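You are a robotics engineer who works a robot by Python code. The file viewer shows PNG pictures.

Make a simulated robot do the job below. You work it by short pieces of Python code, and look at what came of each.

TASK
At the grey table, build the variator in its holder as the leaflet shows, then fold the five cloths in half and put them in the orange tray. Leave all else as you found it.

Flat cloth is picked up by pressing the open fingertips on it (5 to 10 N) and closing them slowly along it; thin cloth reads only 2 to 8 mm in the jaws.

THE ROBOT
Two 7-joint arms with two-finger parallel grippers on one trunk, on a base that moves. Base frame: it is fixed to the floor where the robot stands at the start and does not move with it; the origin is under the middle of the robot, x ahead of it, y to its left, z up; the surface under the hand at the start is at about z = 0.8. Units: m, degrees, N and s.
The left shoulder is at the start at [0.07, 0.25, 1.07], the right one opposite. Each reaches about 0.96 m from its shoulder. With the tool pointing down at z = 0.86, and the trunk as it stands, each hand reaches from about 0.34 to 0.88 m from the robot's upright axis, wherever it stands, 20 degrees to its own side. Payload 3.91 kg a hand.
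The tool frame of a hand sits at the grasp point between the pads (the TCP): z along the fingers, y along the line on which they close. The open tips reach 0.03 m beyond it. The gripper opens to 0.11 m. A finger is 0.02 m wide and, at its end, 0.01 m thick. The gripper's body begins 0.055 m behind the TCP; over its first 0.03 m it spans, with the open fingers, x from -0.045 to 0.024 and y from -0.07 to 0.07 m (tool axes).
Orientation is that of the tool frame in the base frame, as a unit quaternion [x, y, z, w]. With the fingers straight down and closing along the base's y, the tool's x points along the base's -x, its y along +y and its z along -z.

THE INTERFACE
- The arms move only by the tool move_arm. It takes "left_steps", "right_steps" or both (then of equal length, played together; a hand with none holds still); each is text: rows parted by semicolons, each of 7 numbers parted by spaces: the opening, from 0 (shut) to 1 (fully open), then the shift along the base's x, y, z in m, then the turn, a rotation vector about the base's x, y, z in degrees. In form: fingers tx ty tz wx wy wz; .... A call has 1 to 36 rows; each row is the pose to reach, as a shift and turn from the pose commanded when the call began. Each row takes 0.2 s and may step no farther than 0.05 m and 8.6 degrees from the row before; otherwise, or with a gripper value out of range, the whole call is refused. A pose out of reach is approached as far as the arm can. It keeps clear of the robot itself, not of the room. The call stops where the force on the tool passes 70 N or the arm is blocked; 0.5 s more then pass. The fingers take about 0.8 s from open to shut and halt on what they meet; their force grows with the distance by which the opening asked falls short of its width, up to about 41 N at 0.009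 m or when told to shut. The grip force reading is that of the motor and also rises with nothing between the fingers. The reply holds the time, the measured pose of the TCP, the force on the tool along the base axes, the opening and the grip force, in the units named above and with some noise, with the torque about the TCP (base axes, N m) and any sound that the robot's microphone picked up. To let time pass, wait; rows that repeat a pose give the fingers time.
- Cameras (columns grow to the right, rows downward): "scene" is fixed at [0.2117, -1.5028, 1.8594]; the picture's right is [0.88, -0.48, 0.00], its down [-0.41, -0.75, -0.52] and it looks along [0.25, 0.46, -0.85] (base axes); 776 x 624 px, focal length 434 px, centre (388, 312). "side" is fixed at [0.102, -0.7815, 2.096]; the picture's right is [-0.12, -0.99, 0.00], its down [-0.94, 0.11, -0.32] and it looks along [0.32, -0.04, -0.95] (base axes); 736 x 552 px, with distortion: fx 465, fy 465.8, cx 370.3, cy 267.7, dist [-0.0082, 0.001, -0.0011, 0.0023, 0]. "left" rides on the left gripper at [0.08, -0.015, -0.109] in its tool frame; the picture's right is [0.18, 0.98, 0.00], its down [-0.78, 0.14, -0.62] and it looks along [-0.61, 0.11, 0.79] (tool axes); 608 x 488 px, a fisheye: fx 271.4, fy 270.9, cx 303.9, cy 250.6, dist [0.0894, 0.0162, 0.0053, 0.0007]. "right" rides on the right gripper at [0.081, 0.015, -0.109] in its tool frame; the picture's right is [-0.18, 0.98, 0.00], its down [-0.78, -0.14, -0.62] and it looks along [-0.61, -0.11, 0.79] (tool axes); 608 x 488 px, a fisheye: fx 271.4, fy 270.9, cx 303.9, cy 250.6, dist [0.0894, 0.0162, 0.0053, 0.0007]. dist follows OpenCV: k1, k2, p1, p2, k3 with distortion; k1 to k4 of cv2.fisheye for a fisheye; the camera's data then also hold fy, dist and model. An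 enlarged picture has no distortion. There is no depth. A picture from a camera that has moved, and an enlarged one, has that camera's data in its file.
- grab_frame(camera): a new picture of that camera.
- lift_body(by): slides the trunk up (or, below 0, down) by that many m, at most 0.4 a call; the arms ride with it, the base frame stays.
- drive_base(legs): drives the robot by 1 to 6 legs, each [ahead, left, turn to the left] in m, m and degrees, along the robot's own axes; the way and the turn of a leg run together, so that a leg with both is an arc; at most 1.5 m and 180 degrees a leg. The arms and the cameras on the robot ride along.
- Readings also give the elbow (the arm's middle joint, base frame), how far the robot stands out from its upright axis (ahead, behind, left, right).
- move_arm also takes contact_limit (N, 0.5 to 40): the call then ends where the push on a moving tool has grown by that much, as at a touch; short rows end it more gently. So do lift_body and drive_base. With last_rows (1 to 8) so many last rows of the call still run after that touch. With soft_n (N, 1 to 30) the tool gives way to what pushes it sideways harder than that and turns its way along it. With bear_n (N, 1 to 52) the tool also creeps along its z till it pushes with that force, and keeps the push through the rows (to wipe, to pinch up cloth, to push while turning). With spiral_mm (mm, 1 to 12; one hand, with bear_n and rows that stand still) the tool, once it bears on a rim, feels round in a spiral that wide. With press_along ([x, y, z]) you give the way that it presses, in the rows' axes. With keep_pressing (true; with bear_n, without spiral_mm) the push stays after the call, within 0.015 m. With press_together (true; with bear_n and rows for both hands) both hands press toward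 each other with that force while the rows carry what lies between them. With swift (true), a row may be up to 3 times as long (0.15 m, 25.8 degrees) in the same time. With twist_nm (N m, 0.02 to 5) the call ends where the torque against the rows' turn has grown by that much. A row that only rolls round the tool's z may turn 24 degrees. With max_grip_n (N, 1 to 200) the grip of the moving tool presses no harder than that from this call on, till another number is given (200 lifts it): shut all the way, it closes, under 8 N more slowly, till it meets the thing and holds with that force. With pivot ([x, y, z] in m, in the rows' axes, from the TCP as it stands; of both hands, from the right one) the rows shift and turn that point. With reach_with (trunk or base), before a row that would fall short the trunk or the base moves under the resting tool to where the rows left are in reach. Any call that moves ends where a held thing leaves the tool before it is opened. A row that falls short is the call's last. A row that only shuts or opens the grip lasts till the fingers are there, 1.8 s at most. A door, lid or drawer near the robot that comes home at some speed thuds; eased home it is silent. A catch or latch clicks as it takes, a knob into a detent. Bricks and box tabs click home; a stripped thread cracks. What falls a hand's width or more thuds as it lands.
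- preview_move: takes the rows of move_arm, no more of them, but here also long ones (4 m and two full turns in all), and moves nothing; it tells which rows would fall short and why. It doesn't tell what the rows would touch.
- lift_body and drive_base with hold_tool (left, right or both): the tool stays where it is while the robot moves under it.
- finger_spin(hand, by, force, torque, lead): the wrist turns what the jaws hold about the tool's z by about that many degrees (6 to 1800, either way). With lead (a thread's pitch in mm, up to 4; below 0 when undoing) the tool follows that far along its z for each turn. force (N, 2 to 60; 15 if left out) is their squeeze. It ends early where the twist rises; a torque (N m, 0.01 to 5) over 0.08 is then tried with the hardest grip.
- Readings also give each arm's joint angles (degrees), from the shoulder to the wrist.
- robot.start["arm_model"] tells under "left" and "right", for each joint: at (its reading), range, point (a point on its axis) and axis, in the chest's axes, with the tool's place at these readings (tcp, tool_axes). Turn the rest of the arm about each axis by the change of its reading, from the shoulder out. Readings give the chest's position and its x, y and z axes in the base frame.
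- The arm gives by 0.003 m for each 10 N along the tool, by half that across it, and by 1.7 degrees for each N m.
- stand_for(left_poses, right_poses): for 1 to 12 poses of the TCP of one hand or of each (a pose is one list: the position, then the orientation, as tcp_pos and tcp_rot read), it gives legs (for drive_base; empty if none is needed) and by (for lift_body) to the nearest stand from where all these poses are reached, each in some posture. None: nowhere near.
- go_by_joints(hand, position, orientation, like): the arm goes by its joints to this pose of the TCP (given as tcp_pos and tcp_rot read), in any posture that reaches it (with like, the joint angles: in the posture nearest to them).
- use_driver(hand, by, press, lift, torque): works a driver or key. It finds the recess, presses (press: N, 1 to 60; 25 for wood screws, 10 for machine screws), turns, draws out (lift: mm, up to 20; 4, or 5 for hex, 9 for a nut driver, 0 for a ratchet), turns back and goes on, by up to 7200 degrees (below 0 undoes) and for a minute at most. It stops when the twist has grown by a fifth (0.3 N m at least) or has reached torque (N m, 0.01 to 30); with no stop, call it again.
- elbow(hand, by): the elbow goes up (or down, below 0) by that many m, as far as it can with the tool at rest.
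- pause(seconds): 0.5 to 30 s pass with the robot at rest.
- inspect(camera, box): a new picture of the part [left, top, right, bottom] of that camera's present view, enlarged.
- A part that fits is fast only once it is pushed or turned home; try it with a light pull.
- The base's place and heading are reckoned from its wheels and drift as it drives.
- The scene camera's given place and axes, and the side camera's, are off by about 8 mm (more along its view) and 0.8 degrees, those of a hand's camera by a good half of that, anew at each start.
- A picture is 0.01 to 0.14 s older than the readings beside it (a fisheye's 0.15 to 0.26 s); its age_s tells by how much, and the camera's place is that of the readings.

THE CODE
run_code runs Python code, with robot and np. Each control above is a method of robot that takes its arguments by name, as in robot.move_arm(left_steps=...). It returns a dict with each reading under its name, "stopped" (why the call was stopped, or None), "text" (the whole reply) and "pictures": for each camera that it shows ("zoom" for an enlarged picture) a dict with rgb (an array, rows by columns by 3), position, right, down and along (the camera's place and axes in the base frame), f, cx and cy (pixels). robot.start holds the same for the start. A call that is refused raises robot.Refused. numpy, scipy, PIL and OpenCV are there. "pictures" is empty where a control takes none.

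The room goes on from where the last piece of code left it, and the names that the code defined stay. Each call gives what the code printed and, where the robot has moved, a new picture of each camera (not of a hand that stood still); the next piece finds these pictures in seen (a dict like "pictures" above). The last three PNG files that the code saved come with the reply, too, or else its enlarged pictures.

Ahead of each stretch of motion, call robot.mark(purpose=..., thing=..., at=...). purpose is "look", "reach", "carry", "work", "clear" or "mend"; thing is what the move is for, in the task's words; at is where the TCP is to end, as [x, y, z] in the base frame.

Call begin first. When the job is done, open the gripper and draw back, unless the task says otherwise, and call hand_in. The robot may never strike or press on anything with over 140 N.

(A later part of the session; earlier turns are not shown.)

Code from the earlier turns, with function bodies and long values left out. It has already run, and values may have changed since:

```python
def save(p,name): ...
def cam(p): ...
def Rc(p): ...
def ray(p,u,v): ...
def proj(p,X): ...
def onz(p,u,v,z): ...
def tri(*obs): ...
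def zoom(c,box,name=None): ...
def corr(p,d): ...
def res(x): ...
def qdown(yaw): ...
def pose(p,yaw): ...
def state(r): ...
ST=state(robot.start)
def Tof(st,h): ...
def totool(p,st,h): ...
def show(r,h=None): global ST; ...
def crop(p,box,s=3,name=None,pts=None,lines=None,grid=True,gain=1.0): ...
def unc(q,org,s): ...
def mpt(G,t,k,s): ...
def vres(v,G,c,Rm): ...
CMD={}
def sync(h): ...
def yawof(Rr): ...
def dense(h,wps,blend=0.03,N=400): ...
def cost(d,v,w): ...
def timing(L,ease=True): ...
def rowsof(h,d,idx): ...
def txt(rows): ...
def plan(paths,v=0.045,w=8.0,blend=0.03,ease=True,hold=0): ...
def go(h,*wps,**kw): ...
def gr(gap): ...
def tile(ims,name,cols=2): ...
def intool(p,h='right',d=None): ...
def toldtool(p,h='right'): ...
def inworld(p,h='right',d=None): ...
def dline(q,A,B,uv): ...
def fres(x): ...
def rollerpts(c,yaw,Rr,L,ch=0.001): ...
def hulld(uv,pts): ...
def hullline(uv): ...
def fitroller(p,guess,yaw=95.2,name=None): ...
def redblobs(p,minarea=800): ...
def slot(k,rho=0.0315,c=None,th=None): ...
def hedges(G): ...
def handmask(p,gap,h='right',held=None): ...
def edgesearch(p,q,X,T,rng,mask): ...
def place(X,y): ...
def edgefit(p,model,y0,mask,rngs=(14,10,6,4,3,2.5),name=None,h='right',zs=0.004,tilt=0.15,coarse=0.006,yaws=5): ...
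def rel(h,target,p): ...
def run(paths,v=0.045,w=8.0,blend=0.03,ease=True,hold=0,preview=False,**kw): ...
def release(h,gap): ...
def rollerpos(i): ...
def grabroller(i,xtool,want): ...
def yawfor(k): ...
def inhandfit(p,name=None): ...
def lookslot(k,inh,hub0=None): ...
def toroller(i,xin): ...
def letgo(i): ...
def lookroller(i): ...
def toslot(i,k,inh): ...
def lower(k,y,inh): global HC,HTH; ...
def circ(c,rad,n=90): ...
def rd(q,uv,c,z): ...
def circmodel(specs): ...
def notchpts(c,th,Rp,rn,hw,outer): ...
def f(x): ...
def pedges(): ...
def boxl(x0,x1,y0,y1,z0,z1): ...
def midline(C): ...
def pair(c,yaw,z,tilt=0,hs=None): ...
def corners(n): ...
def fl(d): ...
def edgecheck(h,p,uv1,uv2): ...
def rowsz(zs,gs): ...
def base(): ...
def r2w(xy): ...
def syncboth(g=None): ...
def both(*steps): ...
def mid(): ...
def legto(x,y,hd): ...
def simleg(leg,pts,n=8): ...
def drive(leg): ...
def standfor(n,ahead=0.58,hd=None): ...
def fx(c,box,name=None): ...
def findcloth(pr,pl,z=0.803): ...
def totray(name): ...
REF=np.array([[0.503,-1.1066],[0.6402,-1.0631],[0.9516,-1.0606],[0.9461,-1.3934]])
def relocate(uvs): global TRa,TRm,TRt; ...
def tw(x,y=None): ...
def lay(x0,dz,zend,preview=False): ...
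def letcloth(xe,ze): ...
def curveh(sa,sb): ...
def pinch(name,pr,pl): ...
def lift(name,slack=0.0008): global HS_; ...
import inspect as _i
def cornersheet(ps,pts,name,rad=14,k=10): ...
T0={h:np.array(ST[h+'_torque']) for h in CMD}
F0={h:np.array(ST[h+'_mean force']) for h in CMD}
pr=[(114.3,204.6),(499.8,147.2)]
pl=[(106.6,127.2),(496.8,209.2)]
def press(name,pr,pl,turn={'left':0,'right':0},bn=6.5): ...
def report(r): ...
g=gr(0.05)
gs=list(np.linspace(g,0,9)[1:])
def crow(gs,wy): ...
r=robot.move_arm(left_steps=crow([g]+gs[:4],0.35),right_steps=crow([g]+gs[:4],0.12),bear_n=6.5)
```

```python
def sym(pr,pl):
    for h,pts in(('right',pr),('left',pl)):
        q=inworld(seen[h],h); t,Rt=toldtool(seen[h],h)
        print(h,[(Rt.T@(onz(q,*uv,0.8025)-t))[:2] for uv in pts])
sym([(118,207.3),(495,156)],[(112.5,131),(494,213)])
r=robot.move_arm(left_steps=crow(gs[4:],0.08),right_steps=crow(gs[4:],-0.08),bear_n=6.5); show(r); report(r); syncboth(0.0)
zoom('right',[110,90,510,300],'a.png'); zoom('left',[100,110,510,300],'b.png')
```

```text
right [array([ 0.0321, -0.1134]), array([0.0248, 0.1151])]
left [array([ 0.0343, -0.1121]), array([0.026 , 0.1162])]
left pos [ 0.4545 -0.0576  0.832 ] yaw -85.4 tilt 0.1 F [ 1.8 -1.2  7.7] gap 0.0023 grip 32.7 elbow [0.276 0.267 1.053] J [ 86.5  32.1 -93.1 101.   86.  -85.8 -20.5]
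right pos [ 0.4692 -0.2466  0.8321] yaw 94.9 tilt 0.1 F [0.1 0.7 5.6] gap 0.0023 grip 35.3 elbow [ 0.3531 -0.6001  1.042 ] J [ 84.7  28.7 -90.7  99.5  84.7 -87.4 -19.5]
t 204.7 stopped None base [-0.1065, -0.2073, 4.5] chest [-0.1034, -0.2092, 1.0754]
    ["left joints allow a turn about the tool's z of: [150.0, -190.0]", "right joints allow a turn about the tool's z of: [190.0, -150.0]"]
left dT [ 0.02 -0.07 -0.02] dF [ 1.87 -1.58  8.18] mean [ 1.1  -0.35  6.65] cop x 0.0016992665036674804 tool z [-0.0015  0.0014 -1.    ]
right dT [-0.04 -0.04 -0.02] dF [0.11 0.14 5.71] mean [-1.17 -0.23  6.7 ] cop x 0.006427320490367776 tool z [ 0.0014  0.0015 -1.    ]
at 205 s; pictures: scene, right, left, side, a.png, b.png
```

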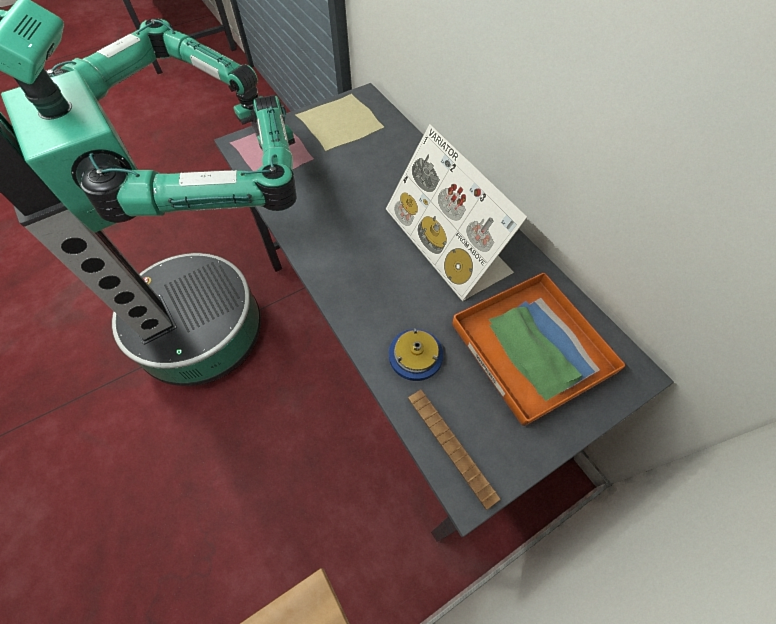

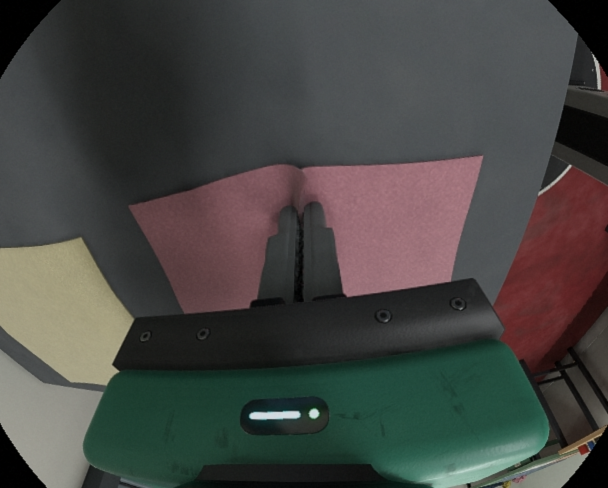

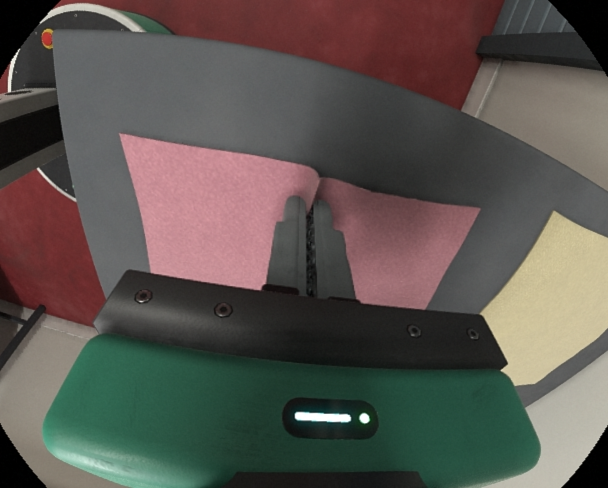

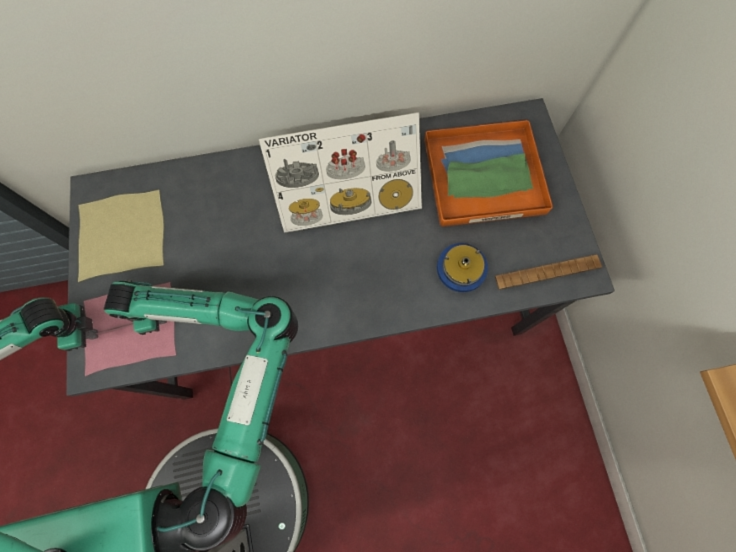

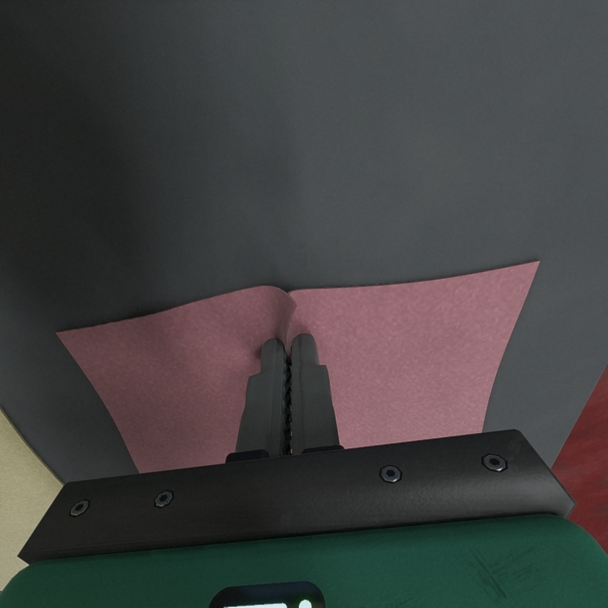

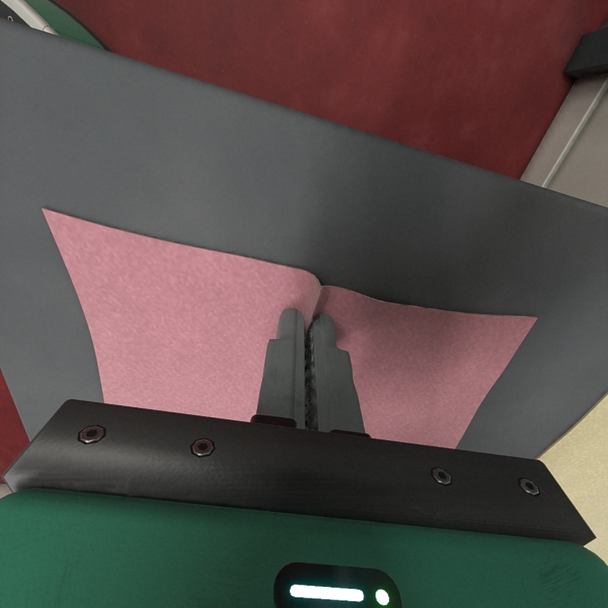

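```python
sym([(128.5,206),(483.5,155.5)],[(119,133),(480.5,208.5)])
r=lift('pink cloth')
zoom('scene',[170,60,330,220],'c.png')
```

```text
right [array([ 0.031 , -0.1054]), array([0.0258, 0.1071])]
left [array([ 0.0334, -0.1083]), array([0.0265, 0.1044])]
left pos [ 0.4743 -0.0669  1.0464] yaw -85.4 tilt 0.0 F [ 0.   0.4 -0.4] gap 0.0023 grip 32.8 elbow [0.2819 0.2419 1.1581] J [ 102.8   28.   -83.4   92.4  101.9 -101.9  -23.4]
right pos [ 0.489  -0.2547  1.0474] yaw 94.5 tilt 0.1 F [-0.4  0.6  0. ] gap 0.0023 grip 34.6 elbow [ 0.3501 -0.5899  1.1561] J [ 102.3   27.1  -82.4   91.9  101.5 -102.4  -23.3]
t 207.2 stopped None base [-0.1066, -0.2073, 4.5] chest [-0.1028, -0.2092, 1.0754]
    ["left joints allow a turn about the tool's z of: [150.0, -200.0]", "right joints allow a turn about the tool's z of: [200.0, -150.0]"]
at 208 s; pictures: scene, right, left, side, a.png, b.png, c.png
```

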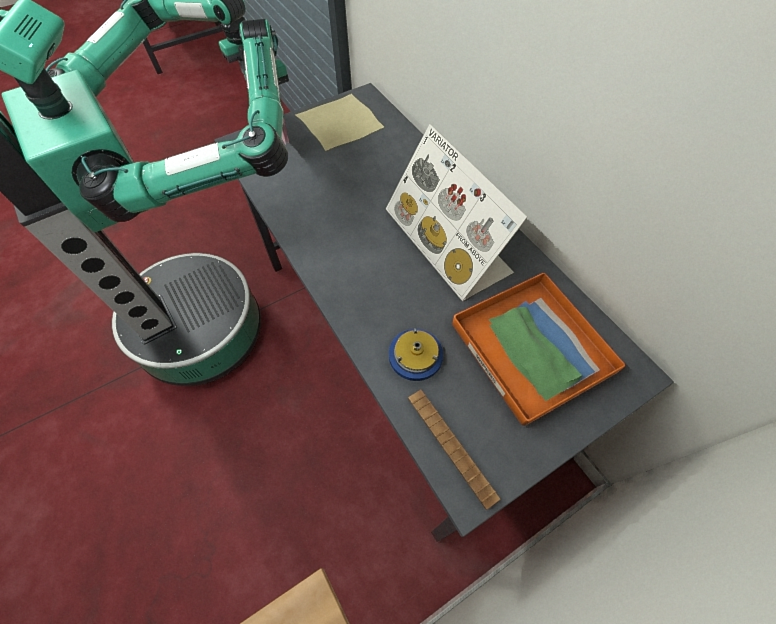

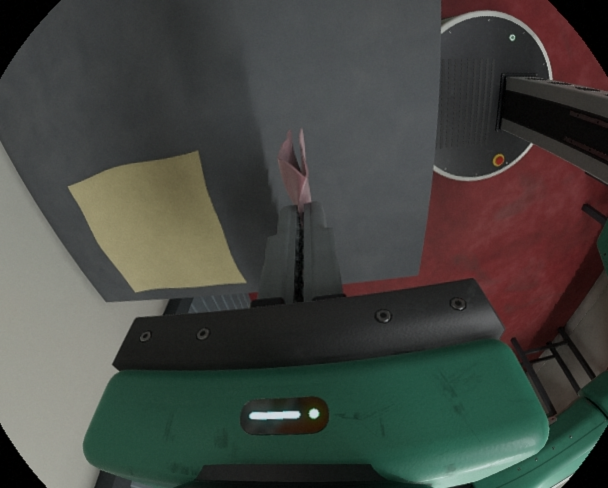

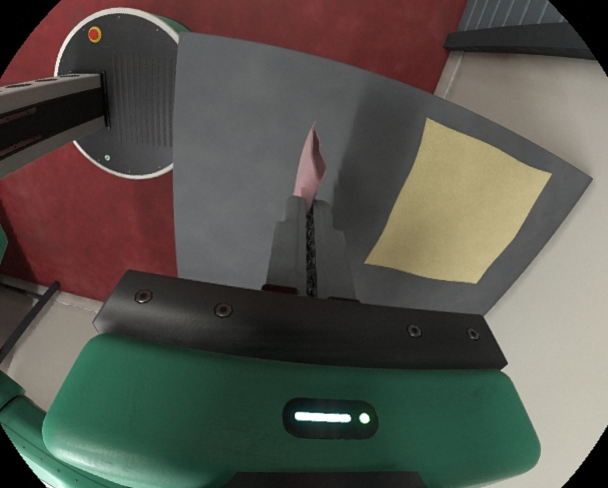

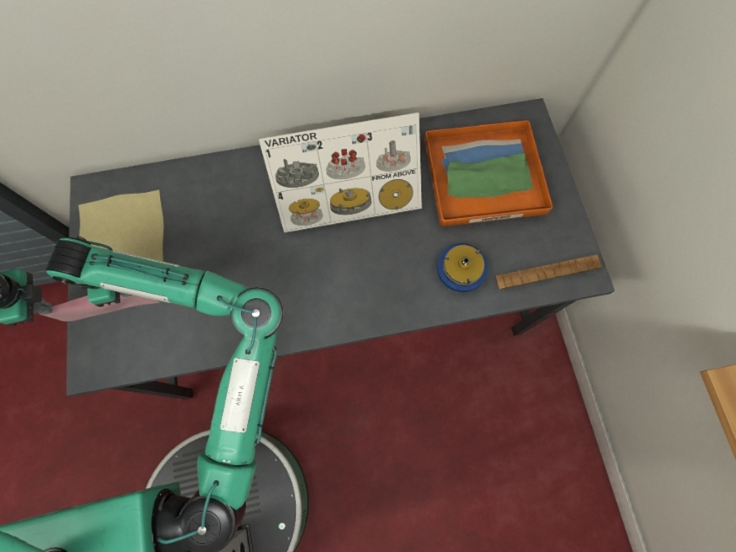

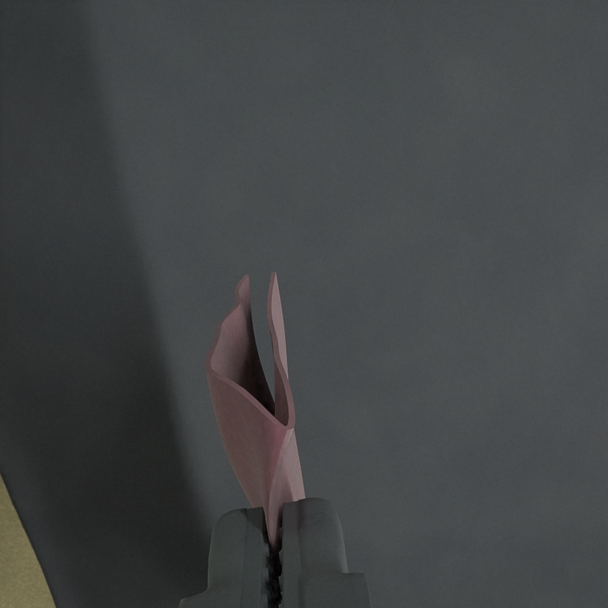

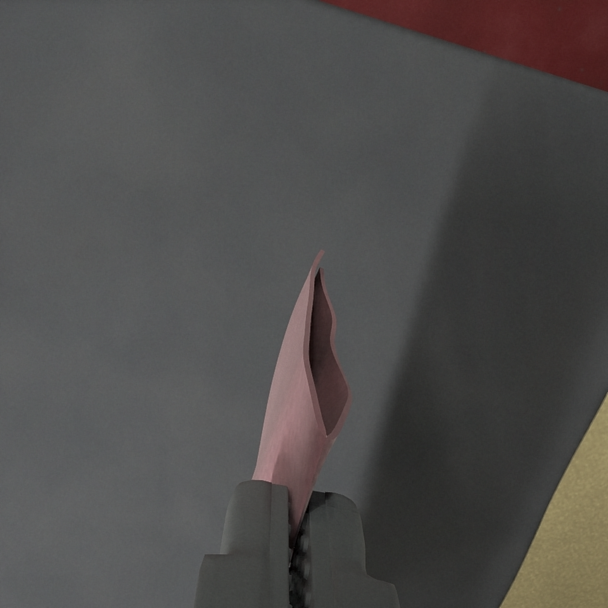

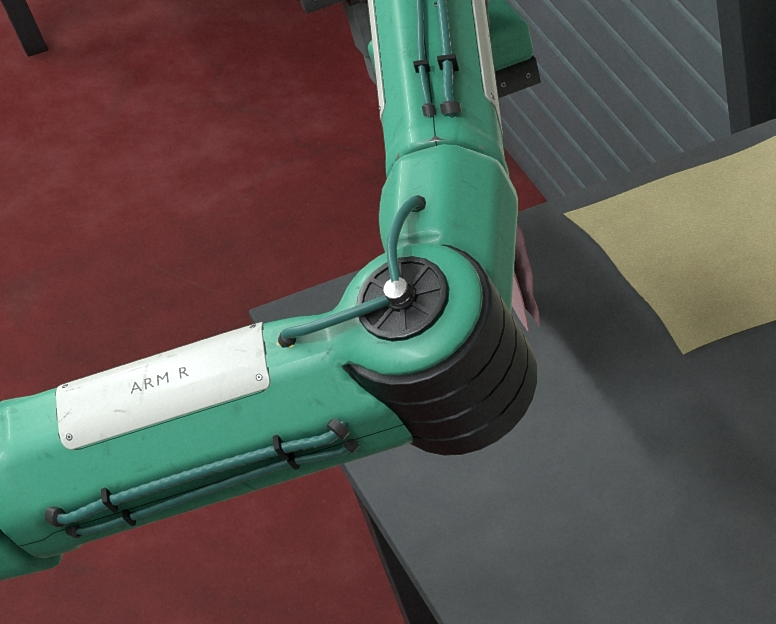

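```python
ps=fx('side',[432,130,545,215],'a.png'); pc=fx('scene',[480,285,610,410],'b.png')
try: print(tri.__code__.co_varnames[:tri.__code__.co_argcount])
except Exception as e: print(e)
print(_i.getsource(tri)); print(REF)
```

```text
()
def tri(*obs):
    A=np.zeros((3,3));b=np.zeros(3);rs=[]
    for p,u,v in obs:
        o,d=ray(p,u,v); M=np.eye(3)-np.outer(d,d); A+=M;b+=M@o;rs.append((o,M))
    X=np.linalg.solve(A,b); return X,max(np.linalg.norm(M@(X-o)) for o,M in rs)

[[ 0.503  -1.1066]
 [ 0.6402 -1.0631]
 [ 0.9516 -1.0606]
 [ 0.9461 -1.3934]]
at 208 s; pictures: a.png, b.png
```

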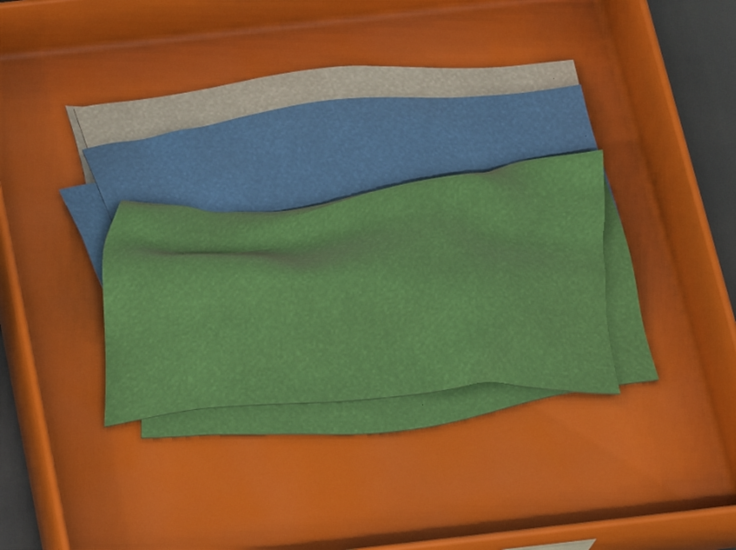

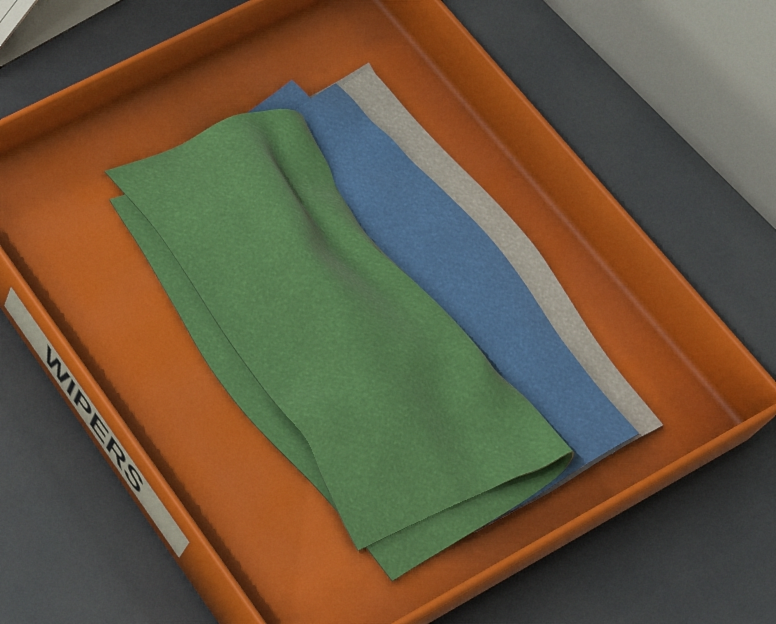

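```python
for n,a,b in [('g top L',(105,426),(106,171)),('g low L',(142,437),(111,199)),('g top R',(620,393),(359,549)),('g low R',(658,380),(394,580)),('g fold R',(603,150),(572,452)),('g fold L',(121,201),(296,111)),('b low L',(60,188),(293,81)),('b top L',(84,150),(337,83)),('b top R',(580,85),(640,434)),('w R',(574,60),(663,427)),('w L',(66,106),(370,64))]:
    X,e=tri((ps,*a),(pc,*b)); print(n,X,round(e,4))
# left edge of green: epipolar profile
for a in [(103,260),(106,240),(112,220),(105,310),(107,360)]:
    best=min((tri((ps,*a),(pc,*b))[::-1] for b in [np.array(p)+(np.array(q)-np.array(p))*s for p,q in zip([(106,171),(165,152),(215,125),(235,114),(260,109)],[(165,152),(215,125),(235,114),(260,109),(296,111)]) for s in np.linspace(0,1,20)]),key=lambda t:t[0]); print(a,best)
tx,ty=tw(0.125,-0.895); tx+=0.006; print(tx,ty,-19+TRa)
leg=legto(tx,ty,-19+TRa); print(leg); print(simleg(leg,[(0.6,0.135),(0.6,-0.135),(0.43,-0.415),(0.43,0.415)]))
```

```text
g top L [ 0.7393 -1.0977  0.8075] 0.0003
g low L [ 0.7313 -1.114   0.8078] 0.0003
g top R [ 0.7248 -1.3422  0.8112] 0.0002
g low R [ 0.7313 -1.3632  0.8082] 0.0006
g fold R [ 0.843  -1.3547  0.8325] 0.0002
g fold L [ 0.8476 -1.1219  0.8252] 0.0004
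b low L [ 0.8689 -1.0984  0.8078] 0.0002
b top L [ 0.8871 -1.1128  0.8116] 0.0006
b top R [ 0.8922 -1.3606  0.8134] 0.0002
w R [ 0.9086 -1.3627  0.8094] 0.0002
w L [ 0.9153 -1.1095  0.8069] 0.0003
(103, 260) (np.float64(5.6920526208131875e-05), array([ 0.8175, -1.1078,  0.8248]))
(106, 240) (np.float64(4.17940589492135e-05), array([ 0.8276, -1.111 ,  0.8255]))
(112, 220) (np.float64(5.249775158530727e-05), array([ 0.8388, -1.1161,  0.8243]))
(105, 310) (np.float64(5.111684086380052e-05), array([ 0.7946, -1.1058,  0.8178]))
(107, 360) (np.float64(0.0002540128611440176), array([ 0.7721, -1.1039,  0.8109]))
0.11676121686710579 -0.893925474453535 -20.547167721781243
[0.3195527642343498, -0.6539215374348188, -25.047167721781243]
[[-0.1066 -0.2073  0.481  -0.0256  0.5021 -0.2948  0.3546 -0.5873  0.2895  0.2402]
 [-0.0566 -0.2984  0.5412 -0.1538  0.5455 -0.4238  0.38   -0.7065  0.3667  0.1234]
 [-0.0124 -0.3925  0.5932 -0.2855  0.5807 -0.5552  0.3979 -0.827   0.4364  0.0021]
 [ 0.0259 -0.4892  0.637  -0.4201  0.6077 -0.6885  0.4083 -0.9484  0.4984 -0.1233]
 [ 0.0581 -0.588   0.6723 -0.5573  0.6263 -0.8233  0.411  -1.0703  0.5525 -0.2524]
 [ 0.084  -0.6887  0.6989 -0.6963  0.6364 -0.959   0.4062 -1.192   0.5984 -0.3846]
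 [ 0.1036 -0.7908  0.7169 -0.8368  0.6381 -1.095   0.3937 -1.3132  0.636  -0.5194]
 [ 0.1168 -0.8939  0.726  -0.9781  0.6312 -1.2309  0.3738 -1.4334  0.6651 -0.6562]]
at 208 s; pictures: none, as the robot has not moved
```

```python
robot.mark(purpose='carry',thing='pink cloth',at=[0.68,-1.34,0.85])
r=drive(legto(0.116,-0.894,-20.2))
zoom('right',[220,60,400,240],'a.png'); zoom('left',[220,60,400,240],'b.png')
```

```text
left pos [ 0.706  -1.0138  1.0463] yaw -110.0 tilt 0.0 F [ 0.   0.2 -0.3] gap 0.0023 grip 33.2 elbow [ 0.66   -0.653   1.1579] J [ 102.8   28.1  -83.3   92.6  101.9 -101.9  -23.3]
right pos [ 0.6414 -1.191   1.0473] yaw 69.9 tilt 0.2 F [-0.2  0.9  0.1] gap 0.0023 grip 35.3 elbow [ 0.3752 -1.4379  1.1559] J [ 102.2   27.1  -82.4   92.   101.5 -102.4  -23.3]
t 212.0 stopped None base [0.118, -0.9045, -20.3] chest [0.1228, -0.9032, 1.0754]
at 213 s; pictures: scene, right, left, side, a.png, b.png
```

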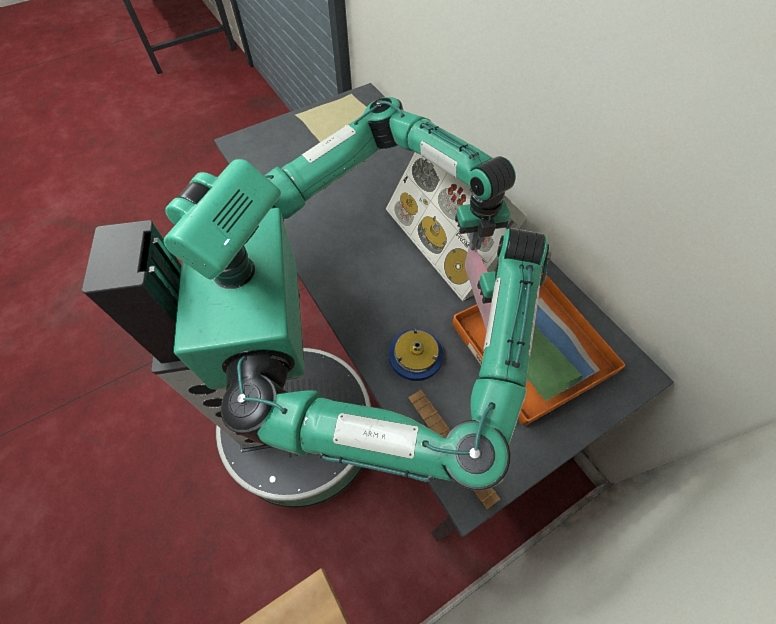

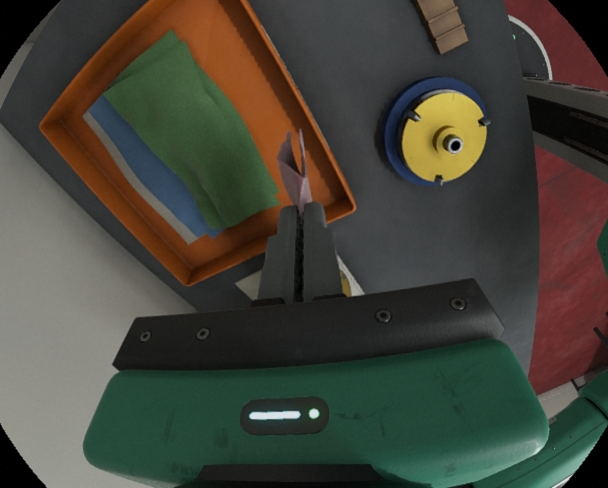

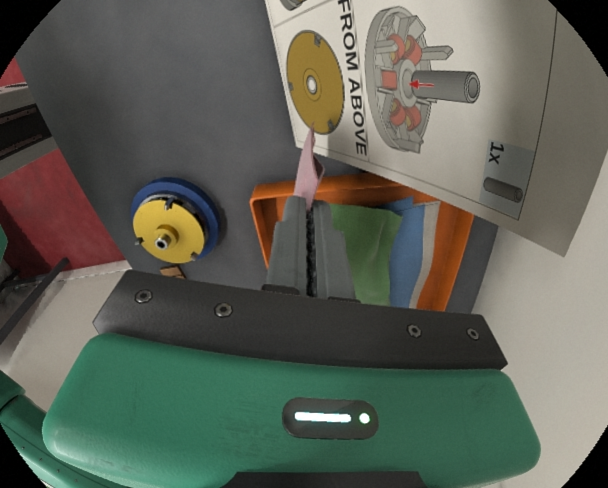

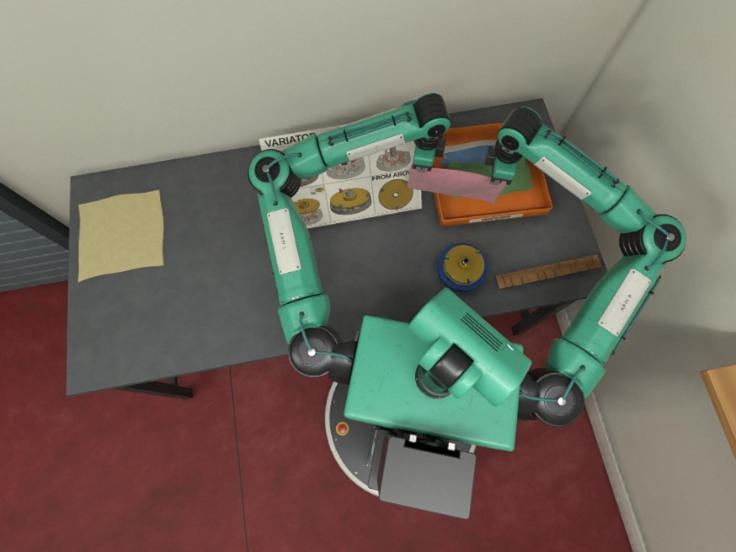

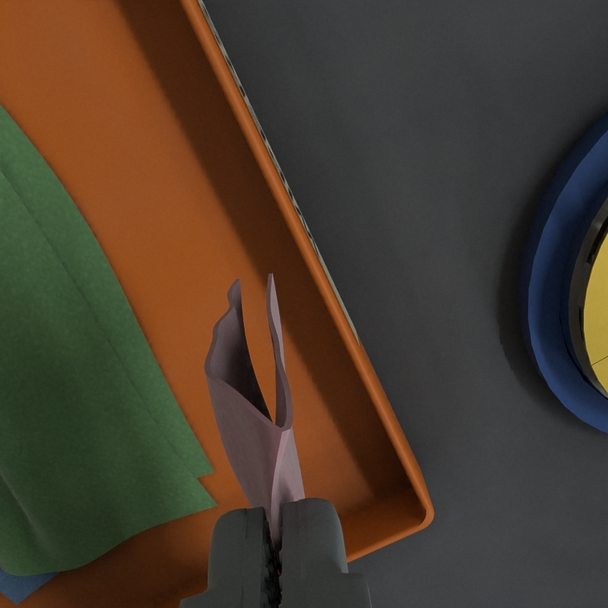

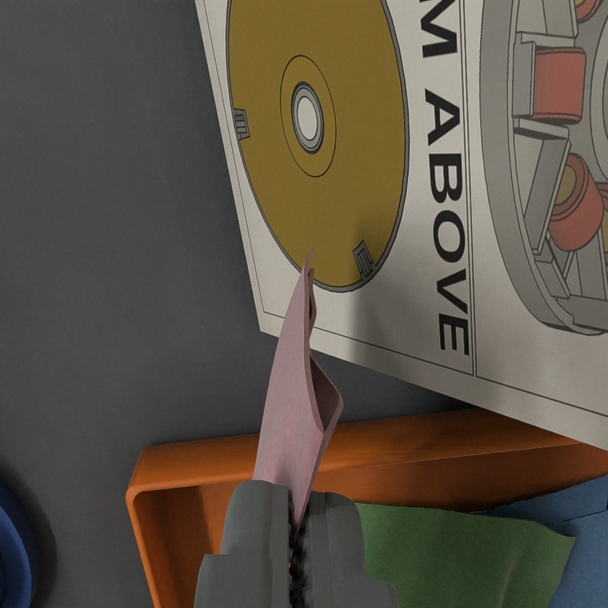

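```python
uvs=[(454.3,145),(355,210),(188,284.5),(40.5,126)]
cornersheet([seen['right']]*4,uvs,'a.png')
relocate(uvs)
YP=-1.236
def layP(x0,YY,dzs,zend):
    yw=-1+TRa
    a=both((tw(0.735,-1.205),-9+TRa,1.035,8,0),(tw(x0,YY),yw,0.99+dzs[0],25,0),(tw(x0,YY),yw,0.948+dzs[0],25,0))
    b=both((tw(x0-0.03,YY),yw,0.922+dzs[1],25,0),(tw(x0-0.07,YY),yw,0.88+dzs[2],25,0),(tw(x0-0.098,YY),yw,0.858+dzs[3],28,0),(tw(x0-0.118,YY),yw,zend,30,0))
    return a,b
a,b=layP(0.808,YP,[0.021,0.017,0.009,0.003],0.847)
run(a,v=0.035,w=5,blend=[0.05,0.02],preview=True)
run({h:a[h]+b[h] for h in a},v=0.045,w=8,blend=0.01,preview=True)
```

```text
shift [-0.0163 -0.0153] turn -1.8650802928322454 res 0.004318354579224137
10 rows; every row is in reach
12 rows; every row is in reach
at 213 s; pictures: scene, side, a.png
```

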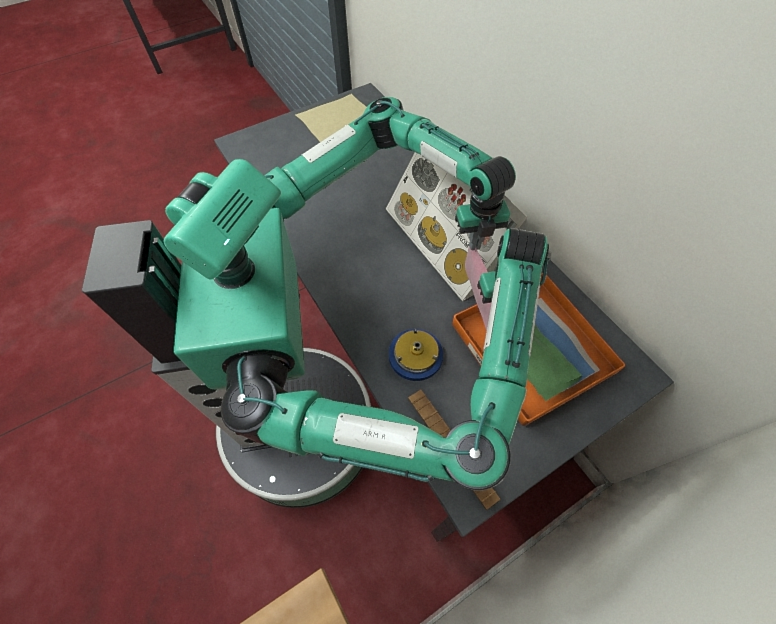

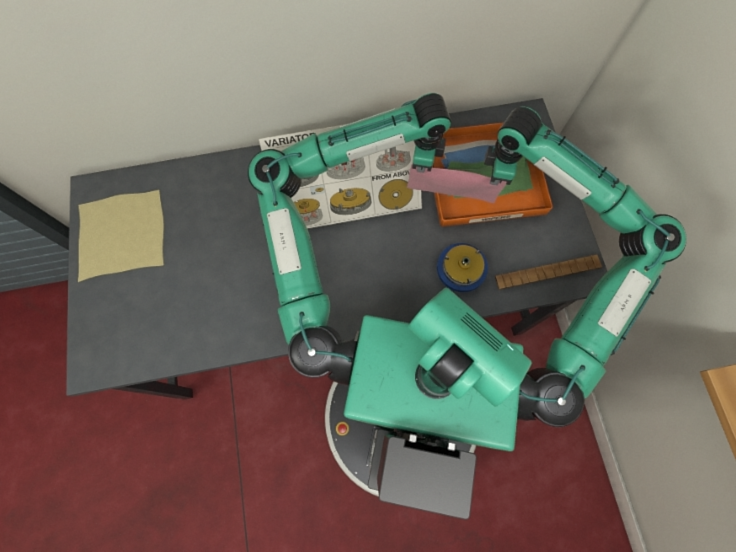

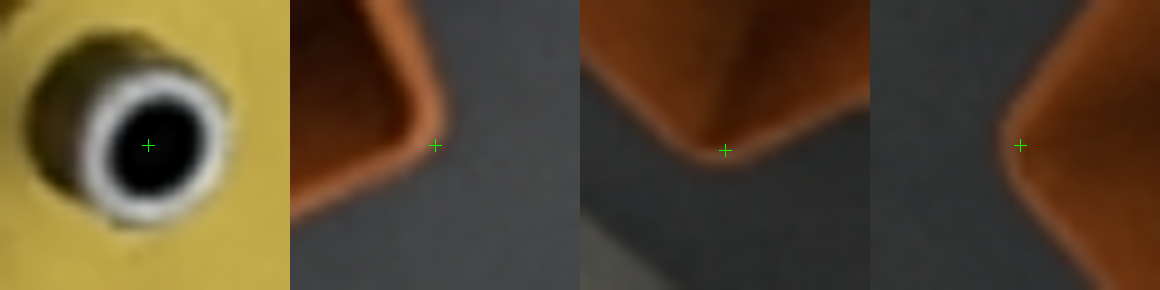

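```python
relocate([(455.1,145),(354.8,209),(187.8,285.7),(39,126.3)])
a,b=layP(0.808,YP,[0.021,0.017,0.009,0.003],0.847)
r=run(a,v=0.035,w=5,blend=[0.05,0.02],hold=1)
zoom('side',[415,110,565,230],'a.png'); zoom('right',[130,40,430,280],'b.png'); zoom('left',[180,40,480,280],'c.png')
```

```text
shift [-0.0154 -0.0154] turn -1.7006116380894025 res 0.00242130649508121
left pos [ 0.7946 -1.1596  0.9693] yaw -92.5 tilt 25.2 F [-0.8  1.2 -0.1] gap 0.0025 grip 33.5 elbow [ 0.6529 -0.7869  1.1422] J [ 99.8   9.  -94.5  73.6  75.  -86.3  -7.2]
right pos [ 0.7855 -1.3468  0.9685] yaw 87.7 tilt 24.9 F [-0.1  0.6 -0.8] gap 0.0023 grip 35.2 elbow [ 0.3549 -1.4658  1.0951] J [ 92.9  32.5 -84.2  75.6  79.6 -74.9 -63.9]
t 216.0 stopped None base [0.118, -0.9043, -20.3] chest [0.1227, -0.9046, 1.0753]
    ["left joints allow a turn about the tool's z of: [160.0, -220.0]", "right joints allow a turn about the tool's z of: [240.0, -100.0]"]
at 216 s; pictures: scene, right, left, side, a.png, b.png, c.png
```

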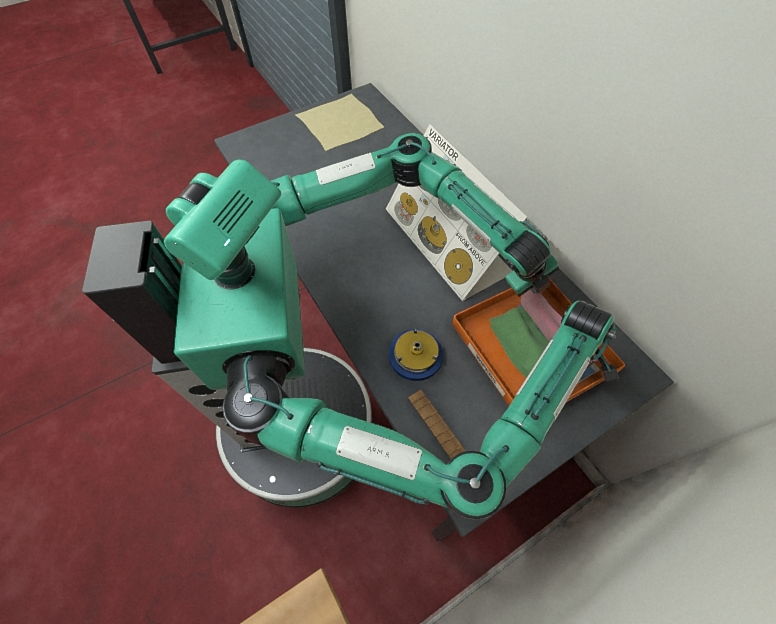

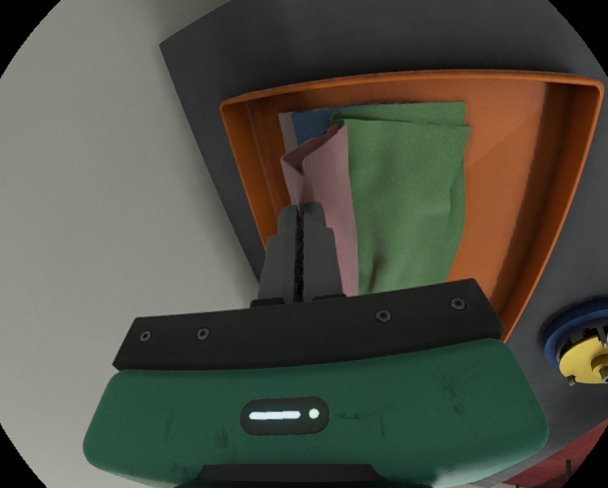

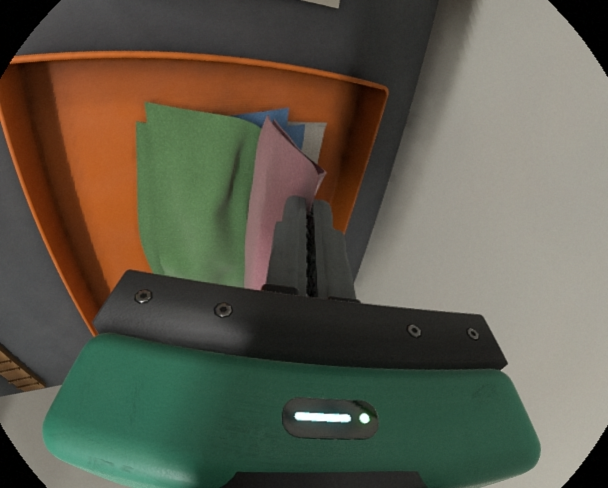

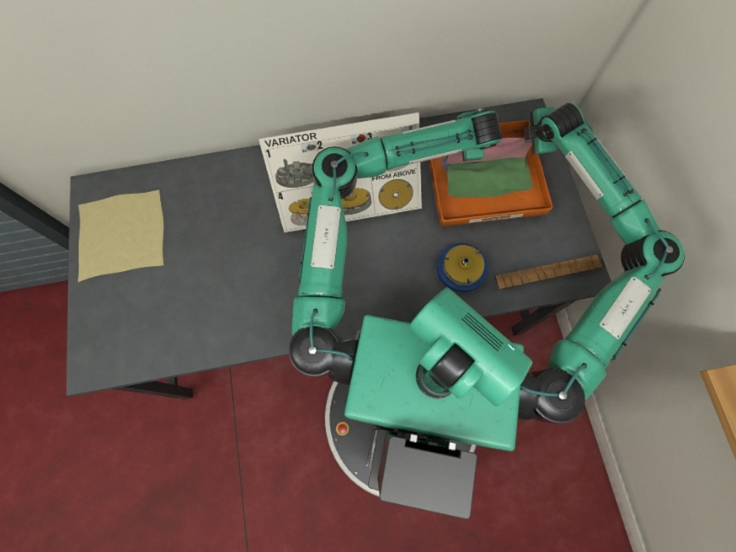

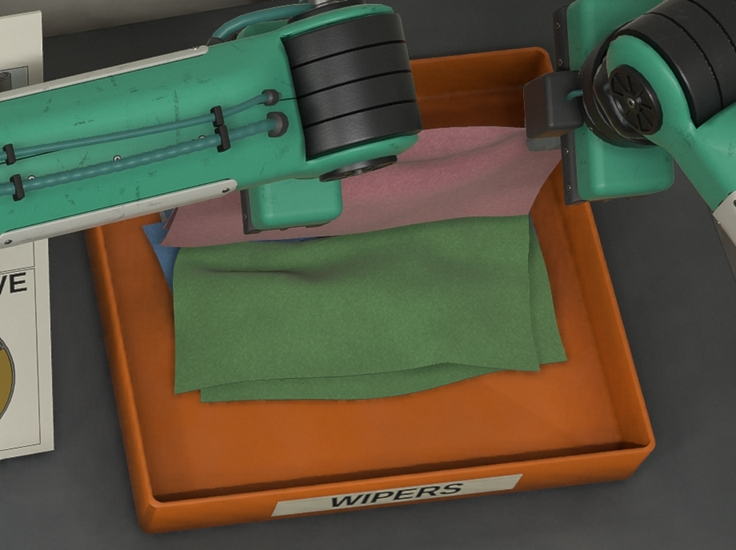

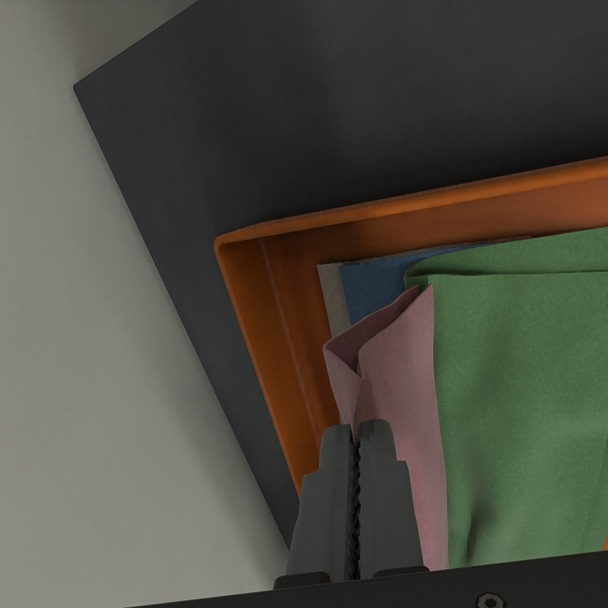

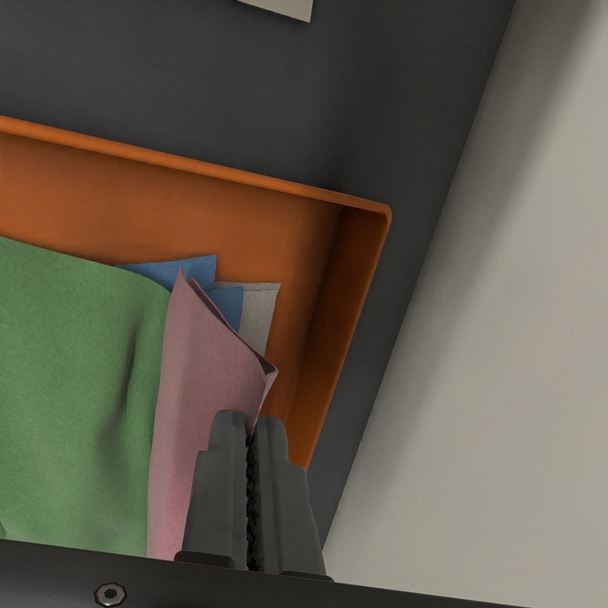

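```python
a,b=layP(0.808,YP,[0.021,0.019,0.011,0.004],0.847)
r=run(b,v=0.016,blend=[0.02,0.015,0.008],hold=2)
zoom('side',[415,110,565,230],'a.png'); zoom('right',[130,90,430,300],'b.png'); zoom('left',[180,90,480,300],'c.png')
```

```text
left pos [ 0.6764 -1.1557  0.8467] yaw -92.5 tilt 29.8 F [-1.   1.6  0.3] gap 0.0025 grip 33.5 elbow [ 0.6571 -0.794   1.094 ] J [  93.3    8.  -102.9   94.1   63.1  -85.1   17.9]
right pos [ 0.667  -1.3423  0.8469] yaw 87.5 tilt 29.8 F [ 0.   0.4 -1. ] gap 0.0023 grip 35.6 elbow [ 0.253  -1.5278  1.0379] J [ 82.   49.4 -88.6 103.9  64.1 -63.5 -47.9]
t 219.2 stopped None base [0.118, -0.9044, -20.3] chest [0.1219, -0.9046, 1.0755]
    ["left joints allow a turn about the tool's z of: [190.0, -190.0]", "right joints allow a turn about the tool's z of: [290.0, -130.0]"]
at 219 s; pictures: scene, right, left, side, a.png, b.png, c.png
```

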